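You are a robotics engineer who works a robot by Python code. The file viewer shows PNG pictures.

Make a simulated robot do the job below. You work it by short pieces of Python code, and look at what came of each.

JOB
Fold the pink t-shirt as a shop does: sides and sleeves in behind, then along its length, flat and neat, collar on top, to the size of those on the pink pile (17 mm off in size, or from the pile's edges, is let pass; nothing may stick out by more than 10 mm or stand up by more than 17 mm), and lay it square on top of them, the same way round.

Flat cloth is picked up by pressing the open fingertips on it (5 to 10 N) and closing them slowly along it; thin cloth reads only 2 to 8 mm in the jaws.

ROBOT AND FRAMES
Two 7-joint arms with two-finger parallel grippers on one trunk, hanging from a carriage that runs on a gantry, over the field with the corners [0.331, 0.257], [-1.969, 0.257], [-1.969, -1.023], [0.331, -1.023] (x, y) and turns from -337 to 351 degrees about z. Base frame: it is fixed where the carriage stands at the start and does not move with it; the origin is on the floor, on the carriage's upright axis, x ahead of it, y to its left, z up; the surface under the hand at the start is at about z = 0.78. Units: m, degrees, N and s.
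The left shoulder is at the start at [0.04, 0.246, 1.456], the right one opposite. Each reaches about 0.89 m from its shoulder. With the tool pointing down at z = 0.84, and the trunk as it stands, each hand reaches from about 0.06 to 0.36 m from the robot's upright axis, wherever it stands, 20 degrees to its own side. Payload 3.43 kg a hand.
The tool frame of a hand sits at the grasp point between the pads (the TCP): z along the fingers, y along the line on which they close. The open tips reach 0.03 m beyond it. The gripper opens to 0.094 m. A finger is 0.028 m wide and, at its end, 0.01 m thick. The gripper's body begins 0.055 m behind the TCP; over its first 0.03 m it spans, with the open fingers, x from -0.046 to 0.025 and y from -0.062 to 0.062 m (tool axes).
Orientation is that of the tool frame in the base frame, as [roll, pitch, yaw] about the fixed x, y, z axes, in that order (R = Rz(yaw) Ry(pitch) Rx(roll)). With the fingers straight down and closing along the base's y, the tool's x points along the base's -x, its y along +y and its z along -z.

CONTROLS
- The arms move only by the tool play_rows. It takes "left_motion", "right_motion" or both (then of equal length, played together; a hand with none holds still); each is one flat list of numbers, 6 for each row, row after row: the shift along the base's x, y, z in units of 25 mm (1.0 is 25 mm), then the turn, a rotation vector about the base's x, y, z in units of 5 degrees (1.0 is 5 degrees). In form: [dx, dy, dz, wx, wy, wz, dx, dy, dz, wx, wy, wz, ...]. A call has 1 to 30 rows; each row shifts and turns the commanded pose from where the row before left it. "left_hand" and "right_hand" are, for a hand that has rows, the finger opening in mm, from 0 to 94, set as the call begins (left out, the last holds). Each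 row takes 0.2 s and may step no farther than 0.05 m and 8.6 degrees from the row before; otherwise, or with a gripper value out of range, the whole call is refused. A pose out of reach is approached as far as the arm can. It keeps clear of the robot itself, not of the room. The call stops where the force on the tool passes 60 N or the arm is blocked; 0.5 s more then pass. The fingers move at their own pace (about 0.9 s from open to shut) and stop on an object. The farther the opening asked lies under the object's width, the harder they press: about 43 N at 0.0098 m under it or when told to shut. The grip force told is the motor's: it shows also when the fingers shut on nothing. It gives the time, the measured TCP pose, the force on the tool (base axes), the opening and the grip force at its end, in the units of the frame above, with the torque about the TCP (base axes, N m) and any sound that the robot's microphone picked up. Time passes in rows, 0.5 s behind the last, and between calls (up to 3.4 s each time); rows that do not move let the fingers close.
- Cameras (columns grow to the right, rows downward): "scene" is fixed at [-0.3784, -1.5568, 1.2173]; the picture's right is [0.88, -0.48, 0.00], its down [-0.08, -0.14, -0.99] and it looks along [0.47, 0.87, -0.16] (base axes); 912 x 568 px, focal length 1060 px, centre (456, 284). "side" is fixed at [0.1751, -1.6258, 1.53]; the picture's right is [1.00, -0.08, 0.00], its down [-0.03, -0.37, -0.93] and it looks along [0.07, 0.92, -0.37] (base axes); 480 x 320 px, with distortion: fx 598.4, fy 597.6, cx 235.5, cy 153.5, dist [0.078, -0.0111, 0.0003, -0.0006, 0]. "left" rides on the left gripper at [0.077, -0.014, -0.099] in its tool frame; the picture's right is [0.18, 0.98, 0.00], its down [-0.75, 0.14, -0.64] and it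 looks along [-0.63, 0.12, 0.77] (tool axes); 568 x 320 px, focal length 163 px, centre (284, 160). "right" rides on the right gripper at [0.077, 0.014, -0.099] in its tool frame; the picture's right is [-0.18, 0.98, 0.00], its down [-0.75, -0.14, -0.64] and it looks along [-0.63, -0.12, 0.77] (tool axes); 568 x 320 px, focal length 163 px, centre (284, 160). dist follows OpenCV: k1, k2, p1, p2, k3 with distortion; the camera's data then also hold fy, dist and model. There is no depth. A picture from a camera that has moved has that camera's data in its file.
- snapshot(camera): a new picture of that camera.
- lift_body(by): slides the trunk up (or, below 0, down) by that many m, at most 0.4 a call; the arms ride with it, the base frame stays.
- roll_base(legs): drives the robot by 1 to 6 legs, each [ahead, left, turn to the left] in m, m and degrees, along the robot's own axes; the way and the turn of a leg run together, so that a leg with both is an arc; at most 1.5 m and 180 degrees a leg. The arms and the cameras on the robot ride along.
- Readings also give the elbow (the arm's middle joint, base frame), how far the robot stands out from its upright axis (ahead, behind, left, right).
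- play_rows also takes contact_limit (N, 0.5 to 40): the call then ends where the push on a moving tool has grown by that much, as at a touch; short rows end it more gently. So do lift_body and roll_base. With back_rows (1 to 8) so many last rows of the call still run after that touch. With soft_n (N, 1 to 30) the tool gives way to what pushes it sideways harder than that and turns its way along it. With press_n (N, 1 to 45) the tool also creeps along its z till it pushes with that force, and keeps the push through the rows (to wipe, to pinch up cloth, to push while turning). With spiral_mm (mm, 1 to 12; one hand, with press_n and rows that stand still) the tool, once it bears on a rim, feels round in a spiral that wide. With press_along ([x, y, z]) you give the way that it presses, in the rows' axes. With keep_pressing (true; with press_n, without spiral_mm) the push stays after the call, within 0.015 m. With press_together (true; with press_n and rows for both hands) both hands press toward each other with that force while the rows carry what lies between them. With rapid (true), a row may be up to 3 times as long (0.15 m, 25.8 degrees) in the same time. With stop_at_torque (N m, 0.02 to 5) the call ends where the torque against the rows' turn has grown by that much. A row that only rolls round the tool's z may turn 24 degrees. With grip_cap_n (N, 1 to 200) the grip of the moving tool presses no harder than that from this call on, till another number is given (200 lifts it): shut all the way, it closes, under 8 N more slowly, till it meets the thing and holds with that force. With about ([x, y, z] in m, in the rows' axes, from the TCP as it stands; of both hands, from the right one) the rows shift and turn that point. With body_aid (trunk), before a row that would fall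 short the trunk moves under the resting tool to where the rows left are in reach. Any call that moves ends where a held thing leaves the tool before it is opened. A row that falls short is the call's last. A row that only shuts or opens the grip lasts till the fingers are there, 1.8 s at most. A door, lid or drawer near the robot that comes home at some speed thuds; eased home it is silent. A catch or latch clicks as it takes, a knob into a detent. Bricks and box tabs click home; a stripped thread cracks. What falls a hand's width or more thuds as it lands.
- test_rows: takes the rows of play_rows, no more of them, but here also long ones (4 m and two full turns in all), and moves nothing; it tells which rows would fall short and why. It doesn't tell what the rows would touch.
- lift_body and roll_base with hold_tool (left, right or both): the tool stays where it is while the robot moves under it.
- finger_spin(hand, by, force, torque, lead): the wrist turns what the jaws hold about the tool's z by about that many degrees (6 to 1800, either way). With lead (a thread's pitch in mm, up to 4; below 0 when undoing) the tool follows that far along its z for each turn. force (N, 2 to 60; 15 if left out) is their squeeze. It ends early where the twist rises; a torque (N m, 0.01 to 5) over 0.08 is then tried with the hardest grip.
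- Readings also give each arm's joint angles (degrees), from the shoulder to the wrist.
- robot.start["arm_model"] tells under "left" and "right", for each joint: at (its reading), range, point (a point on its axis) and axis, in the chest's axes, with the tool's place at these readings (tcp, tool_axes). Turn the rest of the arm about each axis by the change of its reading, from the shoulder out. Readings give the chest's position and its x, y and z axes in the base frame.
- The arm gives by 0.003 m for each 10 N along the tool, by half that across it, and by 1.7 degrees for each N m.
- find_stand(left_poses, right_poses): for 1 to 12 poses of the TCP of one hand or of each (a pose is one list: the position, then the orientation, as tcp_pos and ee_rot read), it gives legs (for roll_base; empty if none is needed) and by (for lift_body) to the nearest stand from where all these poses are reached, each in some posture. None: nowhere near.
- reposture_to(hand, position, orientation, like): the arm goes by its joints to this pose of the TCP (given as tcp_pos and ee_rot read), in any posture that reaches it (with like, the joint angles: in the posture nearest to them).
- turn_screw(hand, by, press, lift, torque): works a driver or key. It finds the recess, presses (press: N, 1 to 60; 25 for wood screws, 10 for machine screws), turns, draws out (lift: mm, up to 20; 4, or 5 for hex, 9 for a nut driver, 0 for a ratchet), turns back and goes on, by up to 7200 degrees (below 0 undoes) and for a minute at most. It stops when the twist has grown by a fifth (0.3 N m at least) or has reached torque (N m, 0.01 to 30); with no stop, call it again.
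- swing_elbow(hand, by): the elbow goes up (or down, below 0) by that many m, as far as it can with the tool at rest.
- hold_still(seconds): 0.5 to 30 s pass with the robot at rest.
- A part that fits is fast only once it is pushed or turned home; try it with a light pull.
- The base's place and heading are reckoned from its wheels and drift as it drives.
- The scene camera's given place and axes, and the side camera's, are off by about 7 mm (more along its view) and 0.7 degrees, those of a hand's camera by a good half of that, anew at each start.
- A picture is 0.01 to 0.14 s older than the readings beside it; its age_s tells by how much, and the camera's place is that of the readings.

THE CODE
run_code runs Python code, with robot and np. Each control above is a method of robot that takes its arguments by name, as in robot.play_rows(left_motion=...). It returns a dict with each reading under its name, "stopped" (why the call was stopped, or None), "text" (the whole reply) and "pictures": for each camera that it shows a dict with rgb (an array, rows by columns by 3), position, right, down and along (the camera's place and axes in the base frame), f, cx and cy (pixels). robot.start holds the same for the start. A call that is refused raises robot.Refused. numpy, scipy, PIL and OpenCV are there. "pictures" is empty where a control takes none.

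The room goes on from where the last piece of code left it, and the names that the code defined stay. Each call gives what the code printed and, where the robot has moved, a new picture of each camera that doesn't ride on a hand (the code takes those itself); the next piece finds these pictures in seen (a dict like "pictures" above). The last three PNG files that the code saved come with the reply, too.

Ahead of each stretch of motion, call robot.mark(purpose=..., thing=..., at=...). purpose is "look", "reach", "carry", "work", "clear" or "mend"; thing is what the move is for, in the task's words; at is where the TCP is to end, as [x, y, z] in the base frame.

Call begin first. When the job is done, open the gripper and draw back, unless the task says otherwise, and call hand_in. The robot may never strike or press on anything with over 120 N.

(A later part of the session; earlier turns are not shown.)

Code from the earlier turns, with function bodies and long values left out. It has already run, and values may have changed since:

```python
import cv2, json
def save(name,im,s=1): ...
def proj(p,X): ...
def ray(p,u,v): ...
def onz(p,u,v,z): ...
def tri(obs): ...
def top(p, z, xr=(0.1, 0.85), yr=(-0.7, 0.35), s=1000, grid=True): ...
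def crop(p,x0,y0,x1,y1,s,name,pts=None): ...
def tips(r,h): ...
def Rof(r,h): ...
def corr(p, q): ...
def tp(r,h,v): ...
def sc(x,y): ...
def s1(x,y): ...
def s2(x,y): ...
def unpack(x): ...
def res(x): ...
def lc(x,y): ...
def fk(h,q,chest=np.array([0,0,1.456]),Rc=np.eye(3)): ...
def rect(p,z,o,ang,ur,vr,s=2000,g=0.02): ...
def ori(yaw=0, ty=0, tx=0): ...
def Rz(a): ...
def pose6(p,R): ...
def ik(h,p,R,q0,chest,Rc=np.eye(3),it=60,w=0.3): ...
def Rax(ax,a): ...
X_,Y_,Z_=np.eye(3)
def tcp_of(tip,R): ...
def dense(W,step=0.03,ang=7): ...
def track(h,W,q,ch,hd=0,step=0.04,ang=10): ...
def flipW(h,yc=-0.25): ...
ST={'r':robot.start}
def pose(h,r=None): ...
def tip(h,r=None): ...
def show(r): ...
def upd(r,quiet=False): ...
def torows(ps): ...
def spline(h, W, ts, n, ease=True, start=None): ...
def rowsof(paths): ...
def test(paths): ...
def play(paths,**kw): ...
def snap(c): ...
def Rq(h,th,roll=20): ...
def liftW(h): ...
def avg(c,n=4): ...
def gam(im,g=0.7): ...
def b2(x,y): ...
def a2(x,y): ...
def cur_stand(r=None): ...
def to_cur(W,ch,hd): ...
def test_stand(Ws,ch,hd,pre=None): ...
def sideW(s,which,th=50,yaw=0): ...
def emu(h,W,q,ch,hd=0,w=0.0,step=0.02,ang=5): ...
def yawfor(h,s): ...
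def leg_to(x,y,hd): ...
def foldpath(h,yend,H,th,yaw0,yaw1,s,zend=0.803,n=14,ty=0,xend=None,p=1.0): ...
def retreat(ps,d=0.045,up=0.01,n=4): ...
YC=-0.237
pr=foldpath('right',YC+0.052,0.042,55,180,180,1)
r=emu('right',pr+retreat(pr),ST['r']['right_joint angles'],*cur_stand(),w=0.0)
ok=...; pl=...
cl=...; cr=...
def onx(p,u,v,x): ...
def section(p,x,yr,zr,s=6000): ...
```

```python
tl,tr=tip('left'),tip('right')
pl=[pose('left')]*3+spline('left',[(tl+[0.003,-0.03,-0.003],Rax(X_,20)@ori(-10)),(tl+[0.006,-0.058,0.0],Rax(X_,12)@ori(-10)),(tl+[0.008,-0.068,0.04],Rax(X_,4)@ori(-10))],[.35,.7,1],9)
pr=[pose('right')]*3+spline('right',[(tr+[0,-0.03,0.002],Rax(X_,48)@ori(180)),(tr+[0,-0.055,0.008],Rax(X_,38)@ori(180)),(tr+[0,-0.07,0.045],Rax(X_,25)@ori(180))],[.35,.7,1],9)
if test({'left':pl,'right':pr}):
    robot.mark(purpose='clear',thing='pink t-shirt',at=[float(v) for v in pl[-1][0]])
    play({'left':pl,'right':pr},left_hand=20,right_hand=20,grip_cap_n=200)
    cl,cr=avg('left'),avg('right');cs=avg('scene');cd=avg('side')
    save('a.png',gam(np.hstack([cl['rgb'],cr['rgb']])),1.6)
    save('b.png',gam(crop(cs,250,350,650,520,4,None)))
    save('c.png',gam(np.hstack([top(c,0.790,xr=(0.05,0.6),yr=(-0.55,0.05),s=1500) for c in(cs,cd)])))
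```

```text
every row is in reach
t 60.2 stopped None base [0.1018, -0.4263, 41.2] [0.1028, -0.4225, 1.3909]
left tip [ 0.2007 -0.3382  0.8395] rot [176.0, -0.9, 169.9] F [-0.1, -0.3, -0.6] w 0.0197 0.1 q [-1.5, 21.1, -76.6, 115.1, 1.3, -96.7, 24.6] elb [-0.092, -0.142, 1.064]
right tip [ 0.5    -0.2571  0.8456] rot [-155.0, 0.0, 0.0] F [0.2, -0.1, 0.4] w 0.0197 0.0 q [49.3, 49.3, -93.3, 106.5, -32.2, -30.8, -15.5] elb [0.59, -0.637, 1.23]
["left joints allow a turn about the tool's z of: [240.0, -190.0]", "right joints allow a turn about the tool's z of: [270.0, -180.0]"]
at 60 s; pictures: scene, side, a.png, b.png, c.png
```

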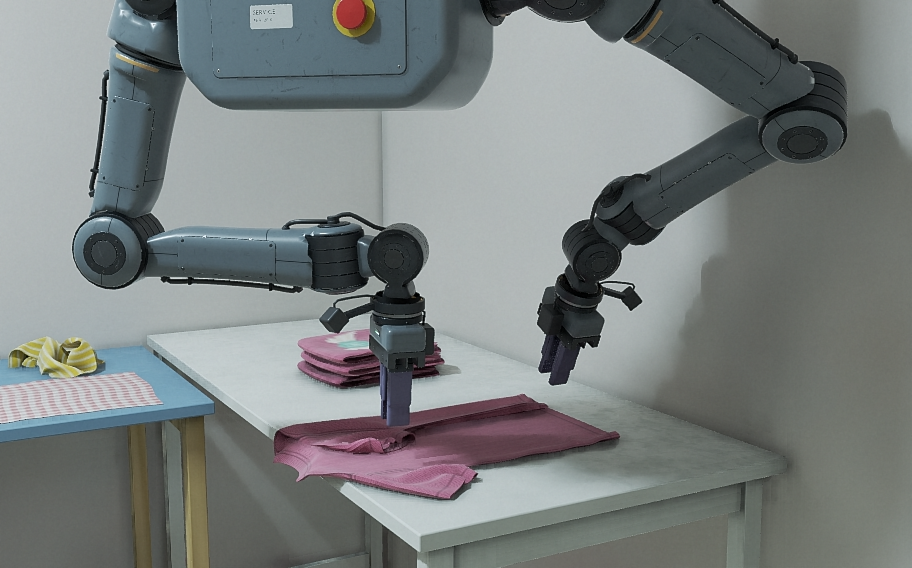

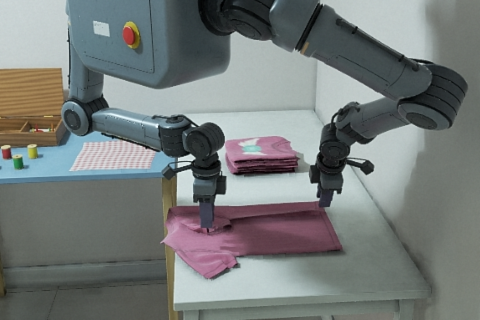

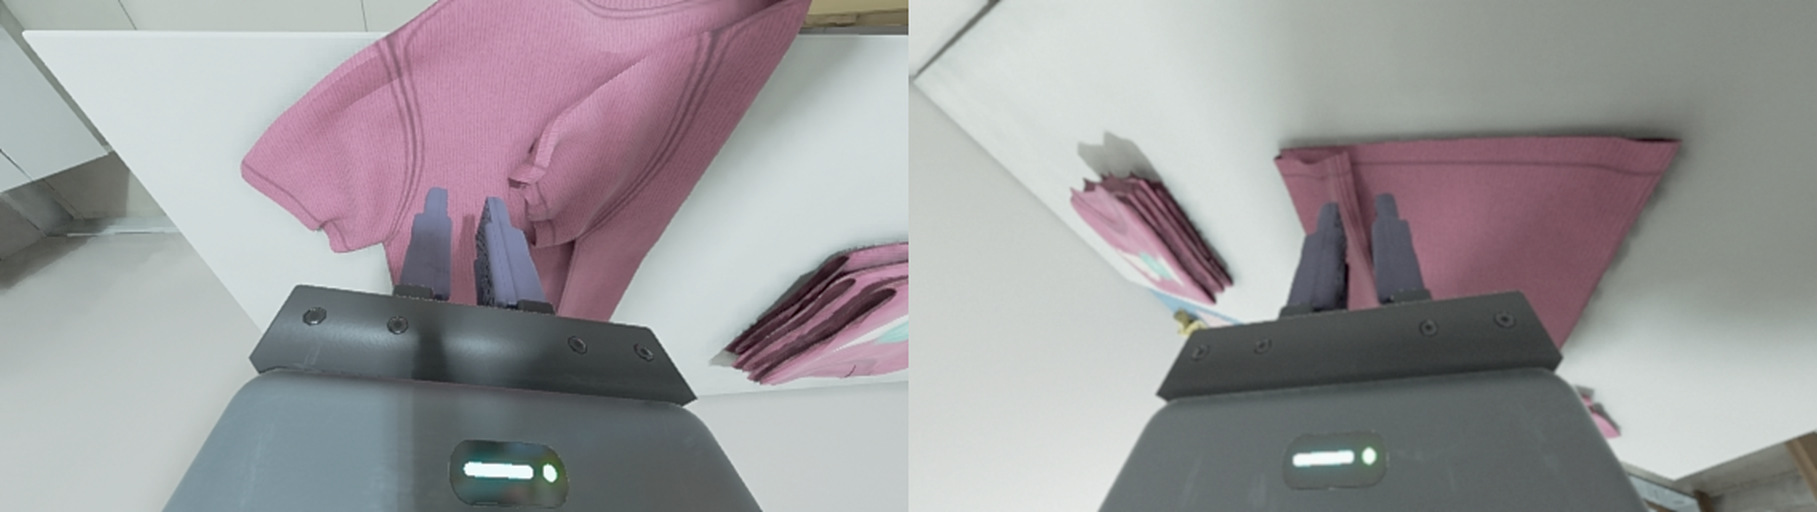

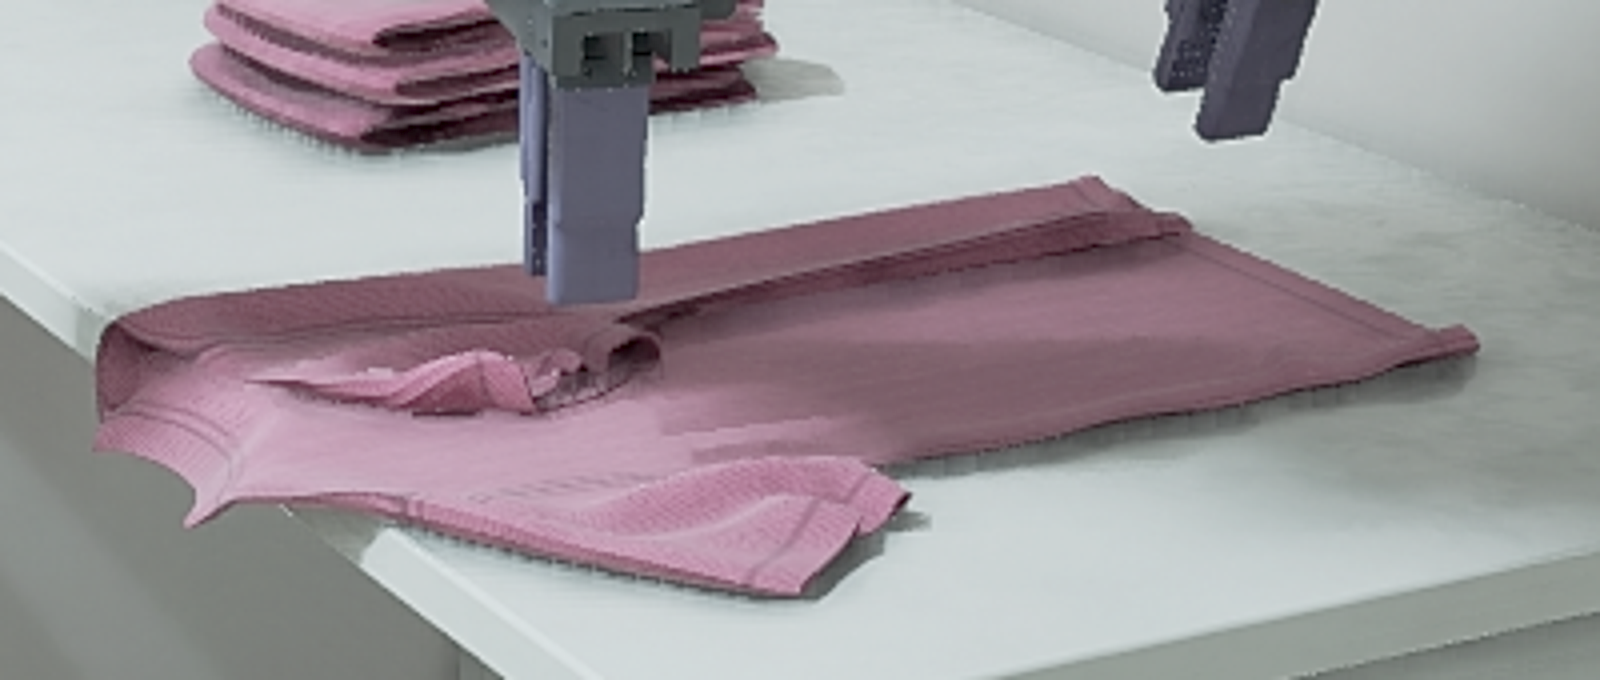

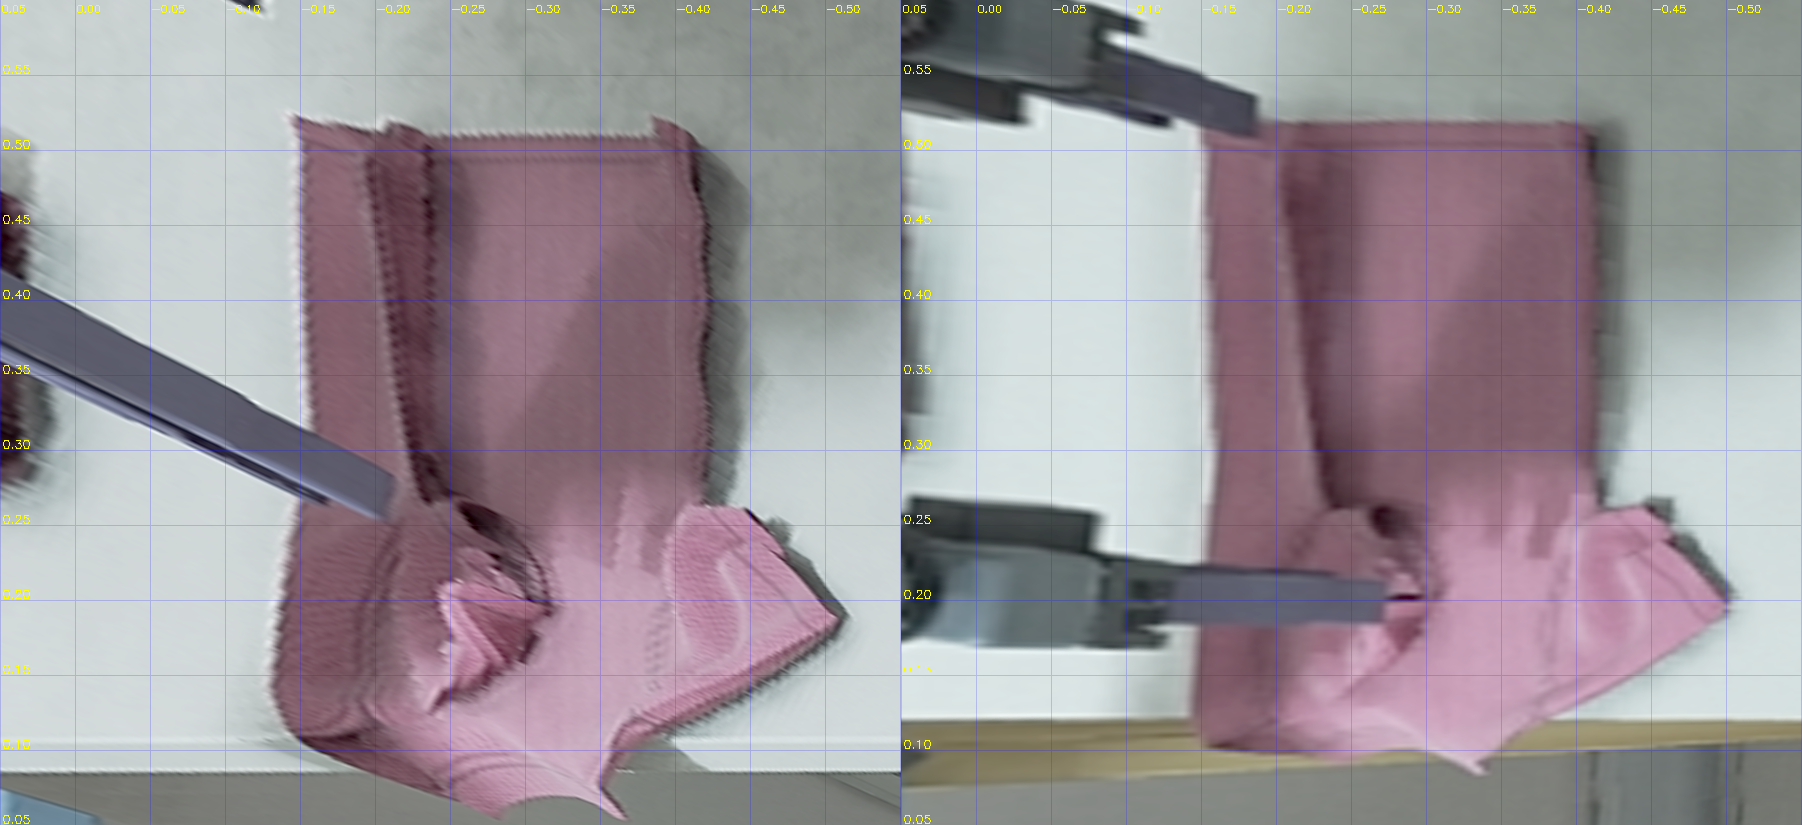

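```python
save('a.png',gam(crop(cl,290,10,470,190,6,None)))
save('b.png',gam(crop(cs,270,410,440,480,9,None)))
save('c.png',gam(np.vstack([section(cr,0.521,(-0.28,-0.12),(0.77,0.82),8000),crop(cr,215,70,343,130,10,None)])))
```

```text
Traceback (most recent call last):
  File "code31", line 4, in <module>
    save('c.png',gam(np.vstack([section(cr,0.521,(-0.28,-0.12),(0.77,0.82),8000),crop(cr,215,70,343,130,10,None)])))
                     ~~~~~~~~~^^^^^^^^^^^^^^^^^^^^^^^^^^^^^^^^^^^^^^^^^^^^^^^^^^^^^^^^^^^^^^^^^^^^^^^^^^^^^^^^^^^^
ValueError: all the input array dimensions except for the concatenation axis must match exactly, but along dimension 1, the array at index 0 has size 1281 and the array at index 1 has size 1280
at 60 s; pictures: a.png, b.png
```

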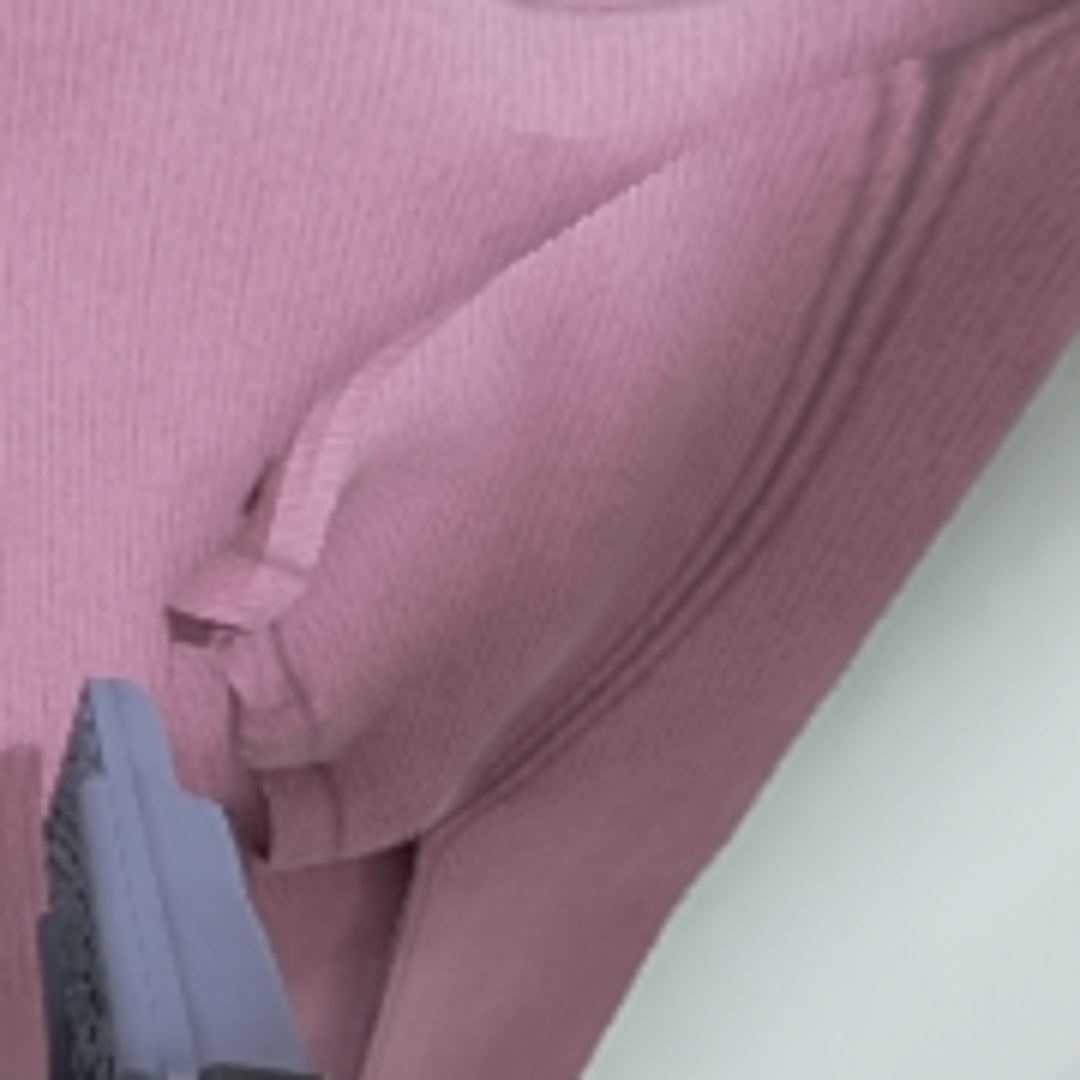

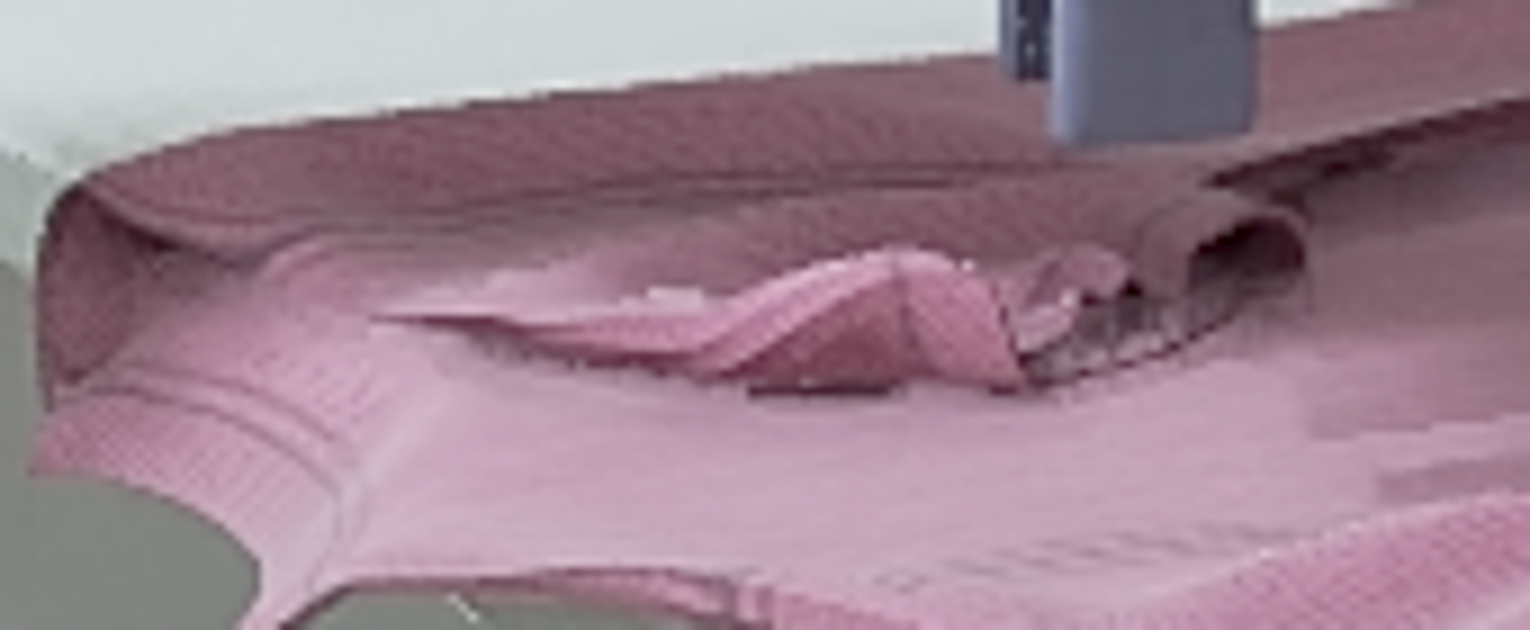

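```python
def foldW(t0,yend,H,th,yaw0,yaw1,s,ty=0,p=1.0,zend=0.803,n=6):
    W=[]
    for k in range(n+1):
        f=k/n; a=np.pi*f; g=0.6*(1-np.cos(a))/2+0.4*f
        R=Rax(X_,s*th*f**p)@Rax(Y_,ty*f)@ori(yaw0+(yaw1-yaw0)*f)
        W.append((tcp_of([t0[0],t0[1]+(yend-t0[1])*g,t0[2]+(H-(zend-t0[2])/2)*np.sin(a)+(zend-t0[2])*g],R),R))
    return W
def TT(t,R): return (tcp_of(t,R),R)
def from_cur(p,R,ch,hd):
    c0,h0=cur_stand(); Rr=Rz(hd-h0); return np.array(ch)+Rr@(p-c0),Rr@R
for ch,hd in(([0.1,-0.06,1.391],-41),([0.09,-0.05,1.391],-45),([0.1,-0.04,1.391],-48)):
  for th,ty in((30,0),(42,-10)):
    pL,RL=from_cur(*pose('left'),ch,hd); pR,RR=from_cur(*pose('right'),ch,hd)
    WL=[TT([0.36,-0.22,0.88],ori(-135)),TT([0.5,-0.33,0.85],ori(180)),TT([0.5,-0.383,0.82],ori(180)),TT([0.5,-0.383,0.82],ori(180))]+foldW([0.5,-0.383,0.783],-0.315,0.04,55,180,180,-1)
    WR=[TT([0.26,-0.35,0.86],ori(45)),TT([0.2,-0.235,0.80],ori(0)),TT([0.19,-0.32,0.793],ori(0)),TT([0.2,-0.44,0.81],ori(-10))]+foldW([0.195,-0.468,0.783],-0.235,0.1,th,-10,10,-1,ty=ty,p=1.5)
    print(ch,hd,th,test_stand({'left':WL,'right':WR},ch,hd))
  r=emu('left',[(pL,RL)]+WL,ST['r']['left_joint angles'],ch,hd,w=0.03); print('   left elbow max x',max(a[3][3][0] for a in r).round(3),r[-1][0].round())
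```

```text
[0.1, -0.06, 1.391] -41 30 every row is in reach
[0.1, -0.06, 1.391] -41 42 every row is in reach
   left elbow max x 0.387 [ -6.   5.  -4.  82. -41. -21. -98.]
[0.09, -0.05, 1.391] -45 30 every row is in reach
[0.09, -0.05, 1.391] -45 42 every row is in reach
   left elbow max x 0.385 [ -7.   4.   1.  82. -42. -21. -99.]
[0.1, -0.04, 1.391] -48 30 every row is in reach
[0.1, -0.04, 1.391] -48 42 every row is in reach
   left elbow max x 0.393 [-10.   4.   1.  84. -39. -21. -97.]
at 60 s; pictures: scene, side
```

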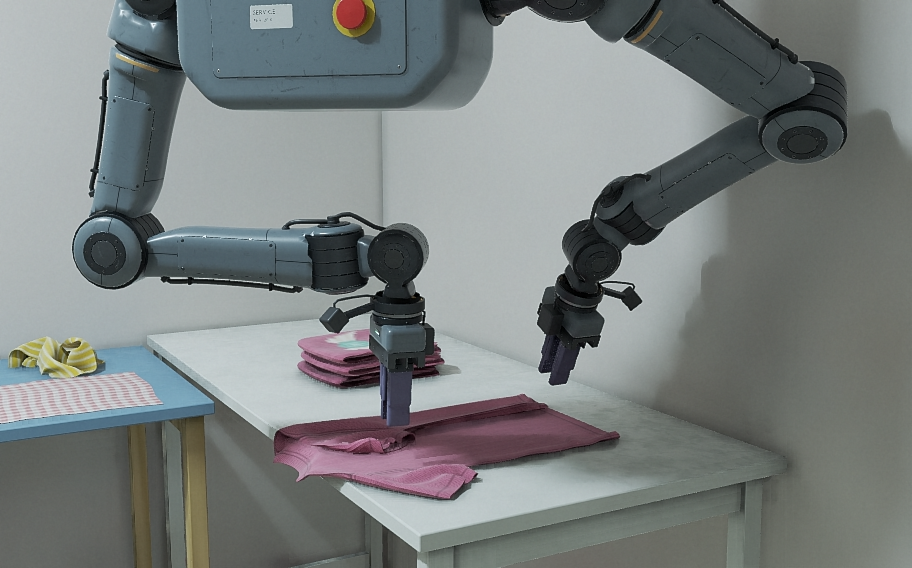

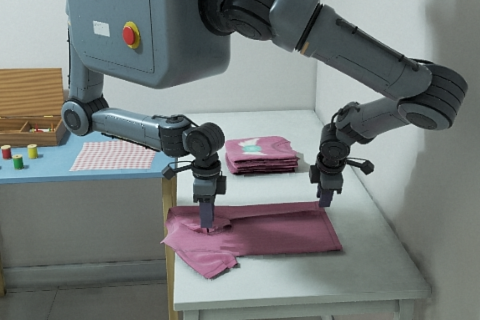

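```python
robot.mark(purpose='reach',thing='pink t-shirt, right sleeve and hem corner',at=[0.5,-0.383,0.83])
upd(robot.roll_base(legs=[leg_to(0.09,-0.05,-45)]))
cl,cr=avg('left'),avg('right');cs=avg('scene');cd=avg('side')
save('a.png',gam(np.hstack([cl['rgb'],cr['rgb']])),1.6)
save('b.png',gam(crop(cs,250,350,650,520,4,None)))
save('c.png',gam(np.hstack([top(c,0.786,xr=(0.05,0.6),yr=(-0.55,-0.1),s=1400) for c in(cd,cl,cr)])))
```

```text
t 64.4 stopped None base [0.0958, -0.0436, -46.9] [0.0971, -0.0445, 1.391]
left tip [ 0.1845 -0.1399  0.8394] rot [176.0, -0.9, 81.7] F [-0.9, 1.1, -0.2] w 0.0197 0.0 q [-1.4, 21.1, -76.6, 115.0, 1.3, -96.7, 24.7] elb [0.372, 0.159, 1.064]
right tip [ 0.275  -0.4366  0.8457] rot [-155.0, 0.0, -88.2] F [0.1, 0.1, 1.0] w 0.0197 0.2 q [49.3, 49.3, -93.3, 106.5, -32.2, -30.7, -15.6] elb [-0.102, -0.538, 1.23]
['cut short: leg 1']
at 64 s; pictures: scene, side, a.png, b.png, c.png
```

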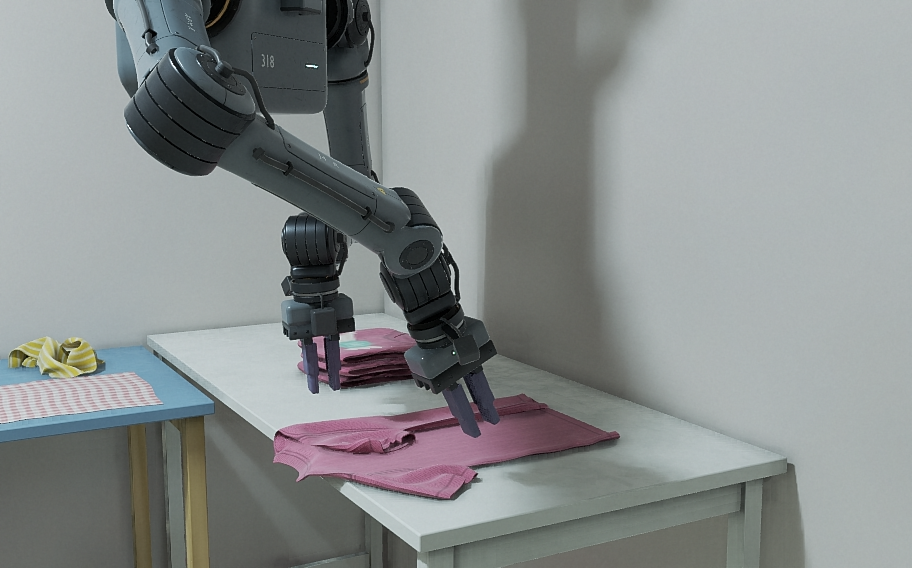

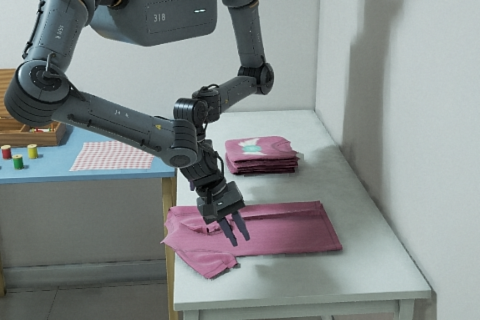

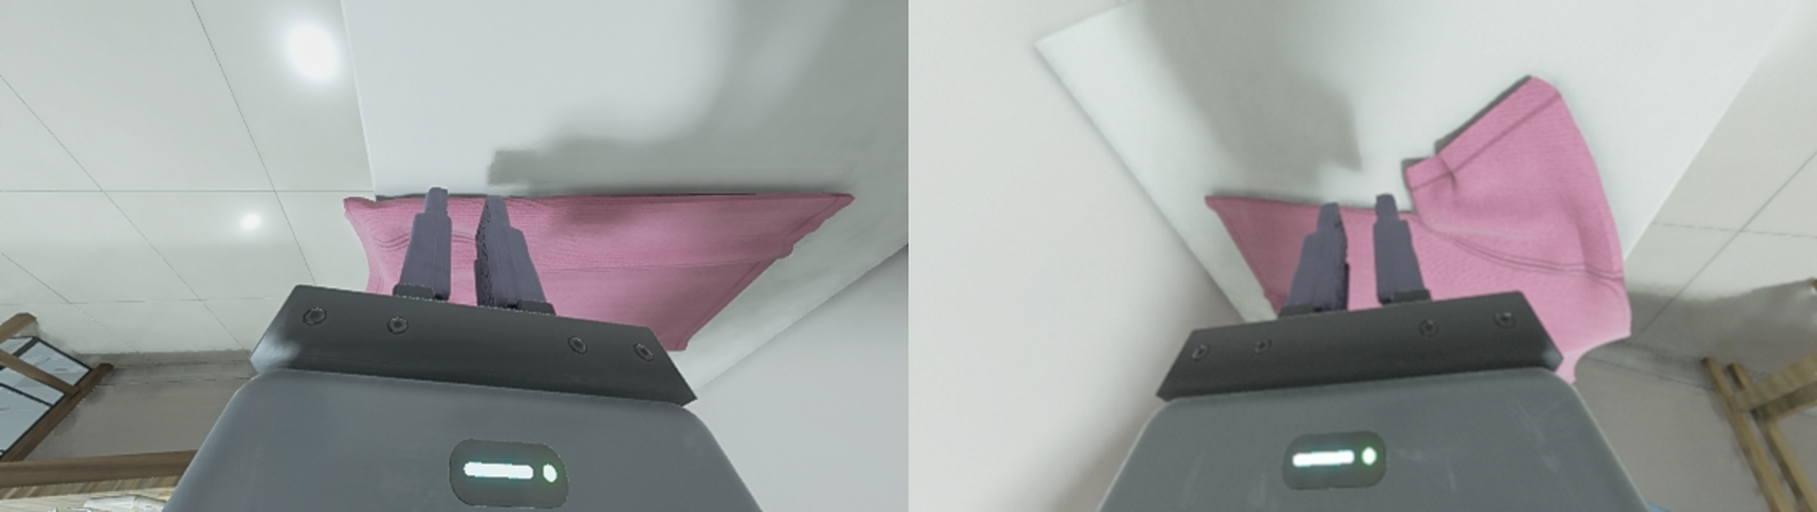

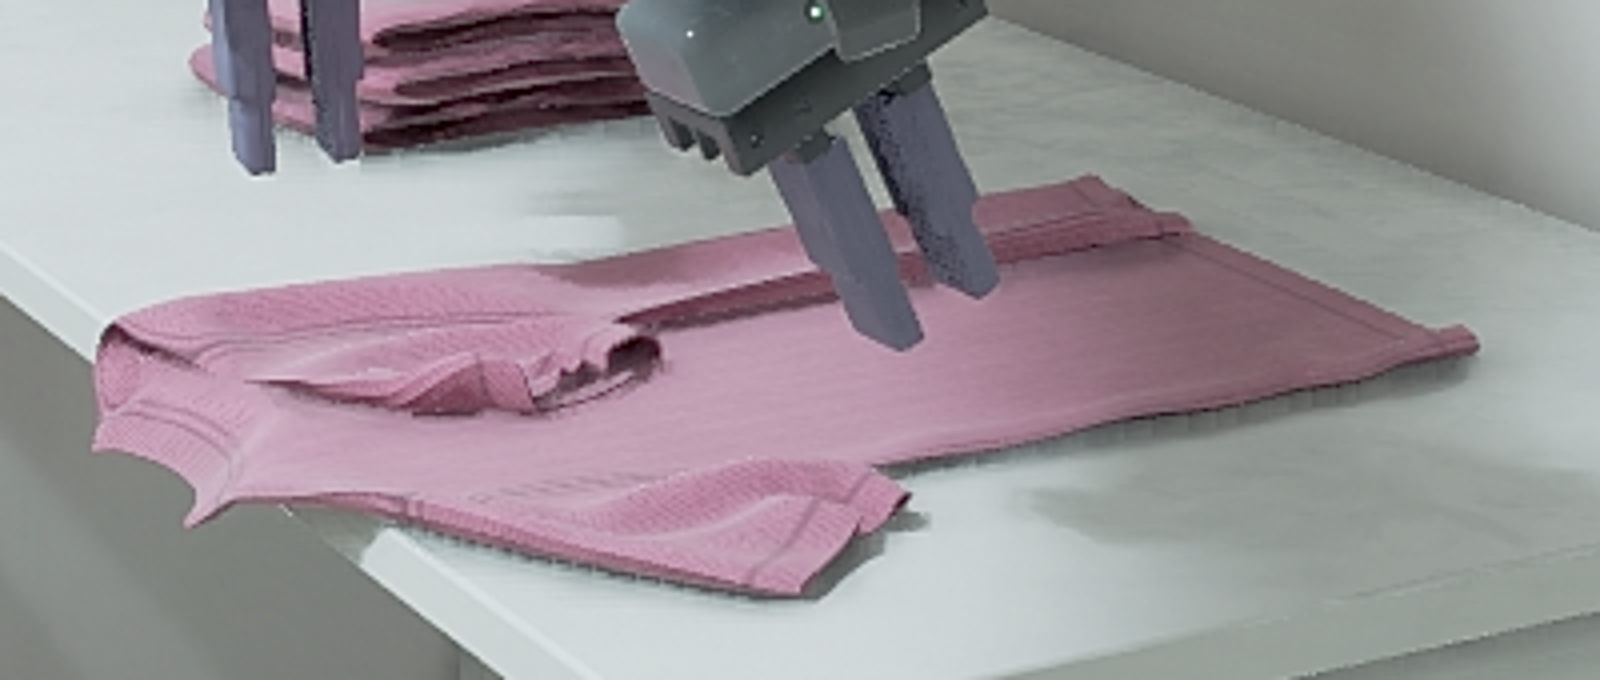

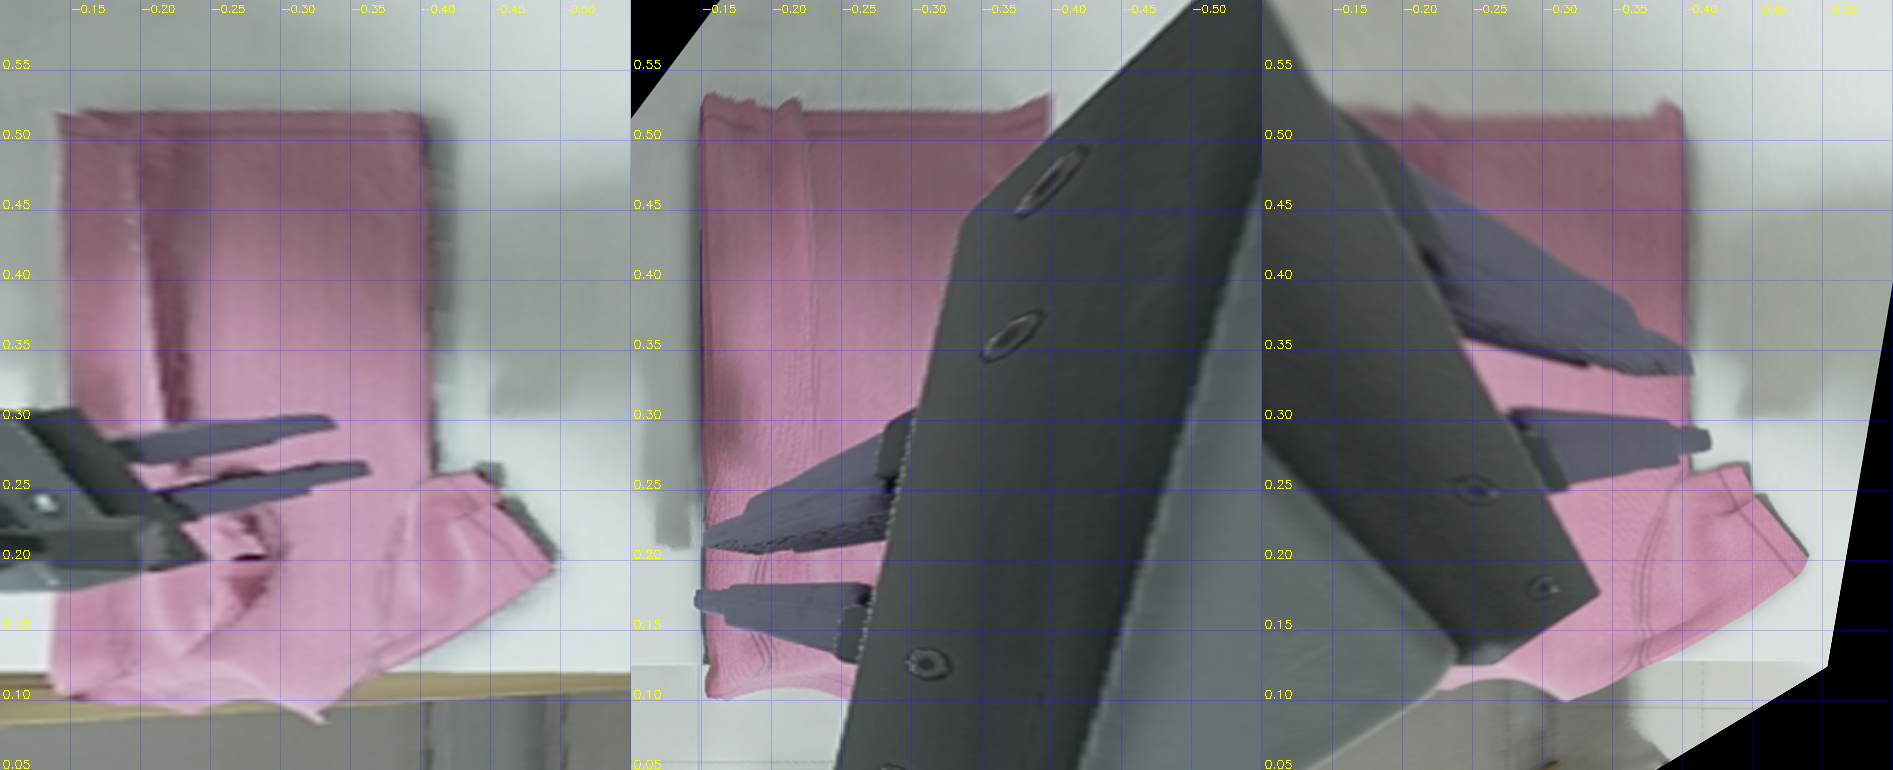

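```python
pl=spline('left',[(np.array([0.36,-0.25,0.865]),ori(-140)),(np.array([0.497,-0.376,0.82]),ori(180)),(np.array([0.501,-0.380,0.784]),ori(180))],[.42,.83,1],15); pl+=[pl[-1]]*5
pr=spline('right',[(np.array([0.24,-0.40,0.835]),ori(30,-6)),(np.array([0.228,-0.395,0.80]),ori(-8)),(np.array([0.222,-0.412,0.788]),ori(-10))],[.55,.87,1],15)
pr+=spline('right',[(np.array([0.201,-0.463,0.7875]),ori(-10))],[1],5,start=pr[-1])[1:]
if test({'left':pl,'right':pr}):
    robot.mark(purpose='reach',thing='pink t-shirt, right sleeve and hem corner',at=[float(v) for v in pl[-1][0]])
    play({'left':pl,'right':pr},left_hand=34,right_hand=34)
    cl,cr=avg('left'),avg('right');cs=avg('scene');cd=avg('side')
    save('a.png',gam(np.hstack([crop(cl,180,20,390,200,4,None),crop(cr,180,20,390,200,4,None)])))
    save('b.png',gam(crop(cs,250,350,650,520,4,None)))
    save('c.png',gam(np.hstack([top(c,0.784,xr=(0.05,0.6),yr=(-0.55,-0.1),s=1400) for c in(cd,cl,cr)])))
```

```text
Traceback (most recent call last):
  File "code34", line 5, in <module>
    if test({'left':pl,'right':pr}):
       ~~~~^^^^^^^^^^^^^^^^^^^^^^^^
  File "code10", line 36, in test
    t=robot.test_rows(**rowsof(paths))['text']; print(t); return t.startswith('every row')
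                        ~~~~~~^^^^^^^
  File "code10", line 33, in rowsof
    assert m<50 and w<8.6,(k,m,w)
           ^^^^^^^^^^^^^^
AssertionError: ('right_motion', np.float64(13.678835622961483), np.float64(9.846716734839344))
at 64 s; pictures: none, as the robot has not moved
```

```python
pl=spline('left',[(np.array([0.36,-0.25,0.865]),ori(-140)),(np.array([0.497,-0.376,0.82]),ori(180)),(np.array([0.501,-0.380,0.784]),ori(180))],[.42,.83,1],17); pl+=[pl[-1]]*5
pr=spline('right',[(np.array([0.24,-0.40,0.835]),ori(30,-6)),(np.array([0.228,-0.395,0.80]),ori(-8)),(np.array([0.222,-0.412,0.788]),ori(-10))],[.55,.89,1],17)
pr+=spline('right',[(np.array([0.201,-0.463,0.7875]),ori(-10))],[1],5,start=pr[-1])[1:]
if test({'left':pl,'right':pr}):
    robot.mark(purpose='reach',thing='pink t-shirt, right sleeve and hem corner',at=[float(v) for v in pl[-1][0]])
    play({'left':pl,'right':pr},left_hand=34,right_hand=34)
    cl,cr=avg('left'),avg('right');cs=avg('scene');cd=avg('side')
    save('a.png',gam(np.hstack([crop(cl,180,20,390,200,4,None),crop(cr,180,20,390,200,4,None)])))
    save('b.png',gam(crop(cs,250,350,650,520,4,None)))
    save('c.png',gam(np.hstack([top(c,0.784,xr=(0.05,0.6),yr=(-0.55,-0.1),s=1400) for c in(cd,cl,cr)])))
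```

```text
every row is in reach
t 69.2 stopped None base [0.0959, -0.0435, -46.9] [0.0972, -0.0443, 1.3905]
left tip [ 0.5012 -0.3798  0.7843] rot [179.9, -0.2, 0.0] F [-0.8, 0.1, -0.1] w 0.0337 0.0 q [25.4, -3.8, -21.0, 55.1, -28.6, -78.7, -84.3] elb [0.396, -0.053, 1.098]
right tip [ 0.2006 -0.4633  0.7877] rot [179.9, -0.2, 170.2] F [0.0, -0.1, 0.9] w 0.0338 0.0 q [38.8, 39.4, -74.4, 89.7, -67.4, -36.9, 90.1] elb [-0.071, -0.506, 1.177]
["left joints allow a turn about the tool's z of: [200.0, -90.0]", "right joints allow a turn about the tool's z of: [280.0, -290.0]"]
at 69 s; pictures: scene, side, a.png, b.png, c.png
```

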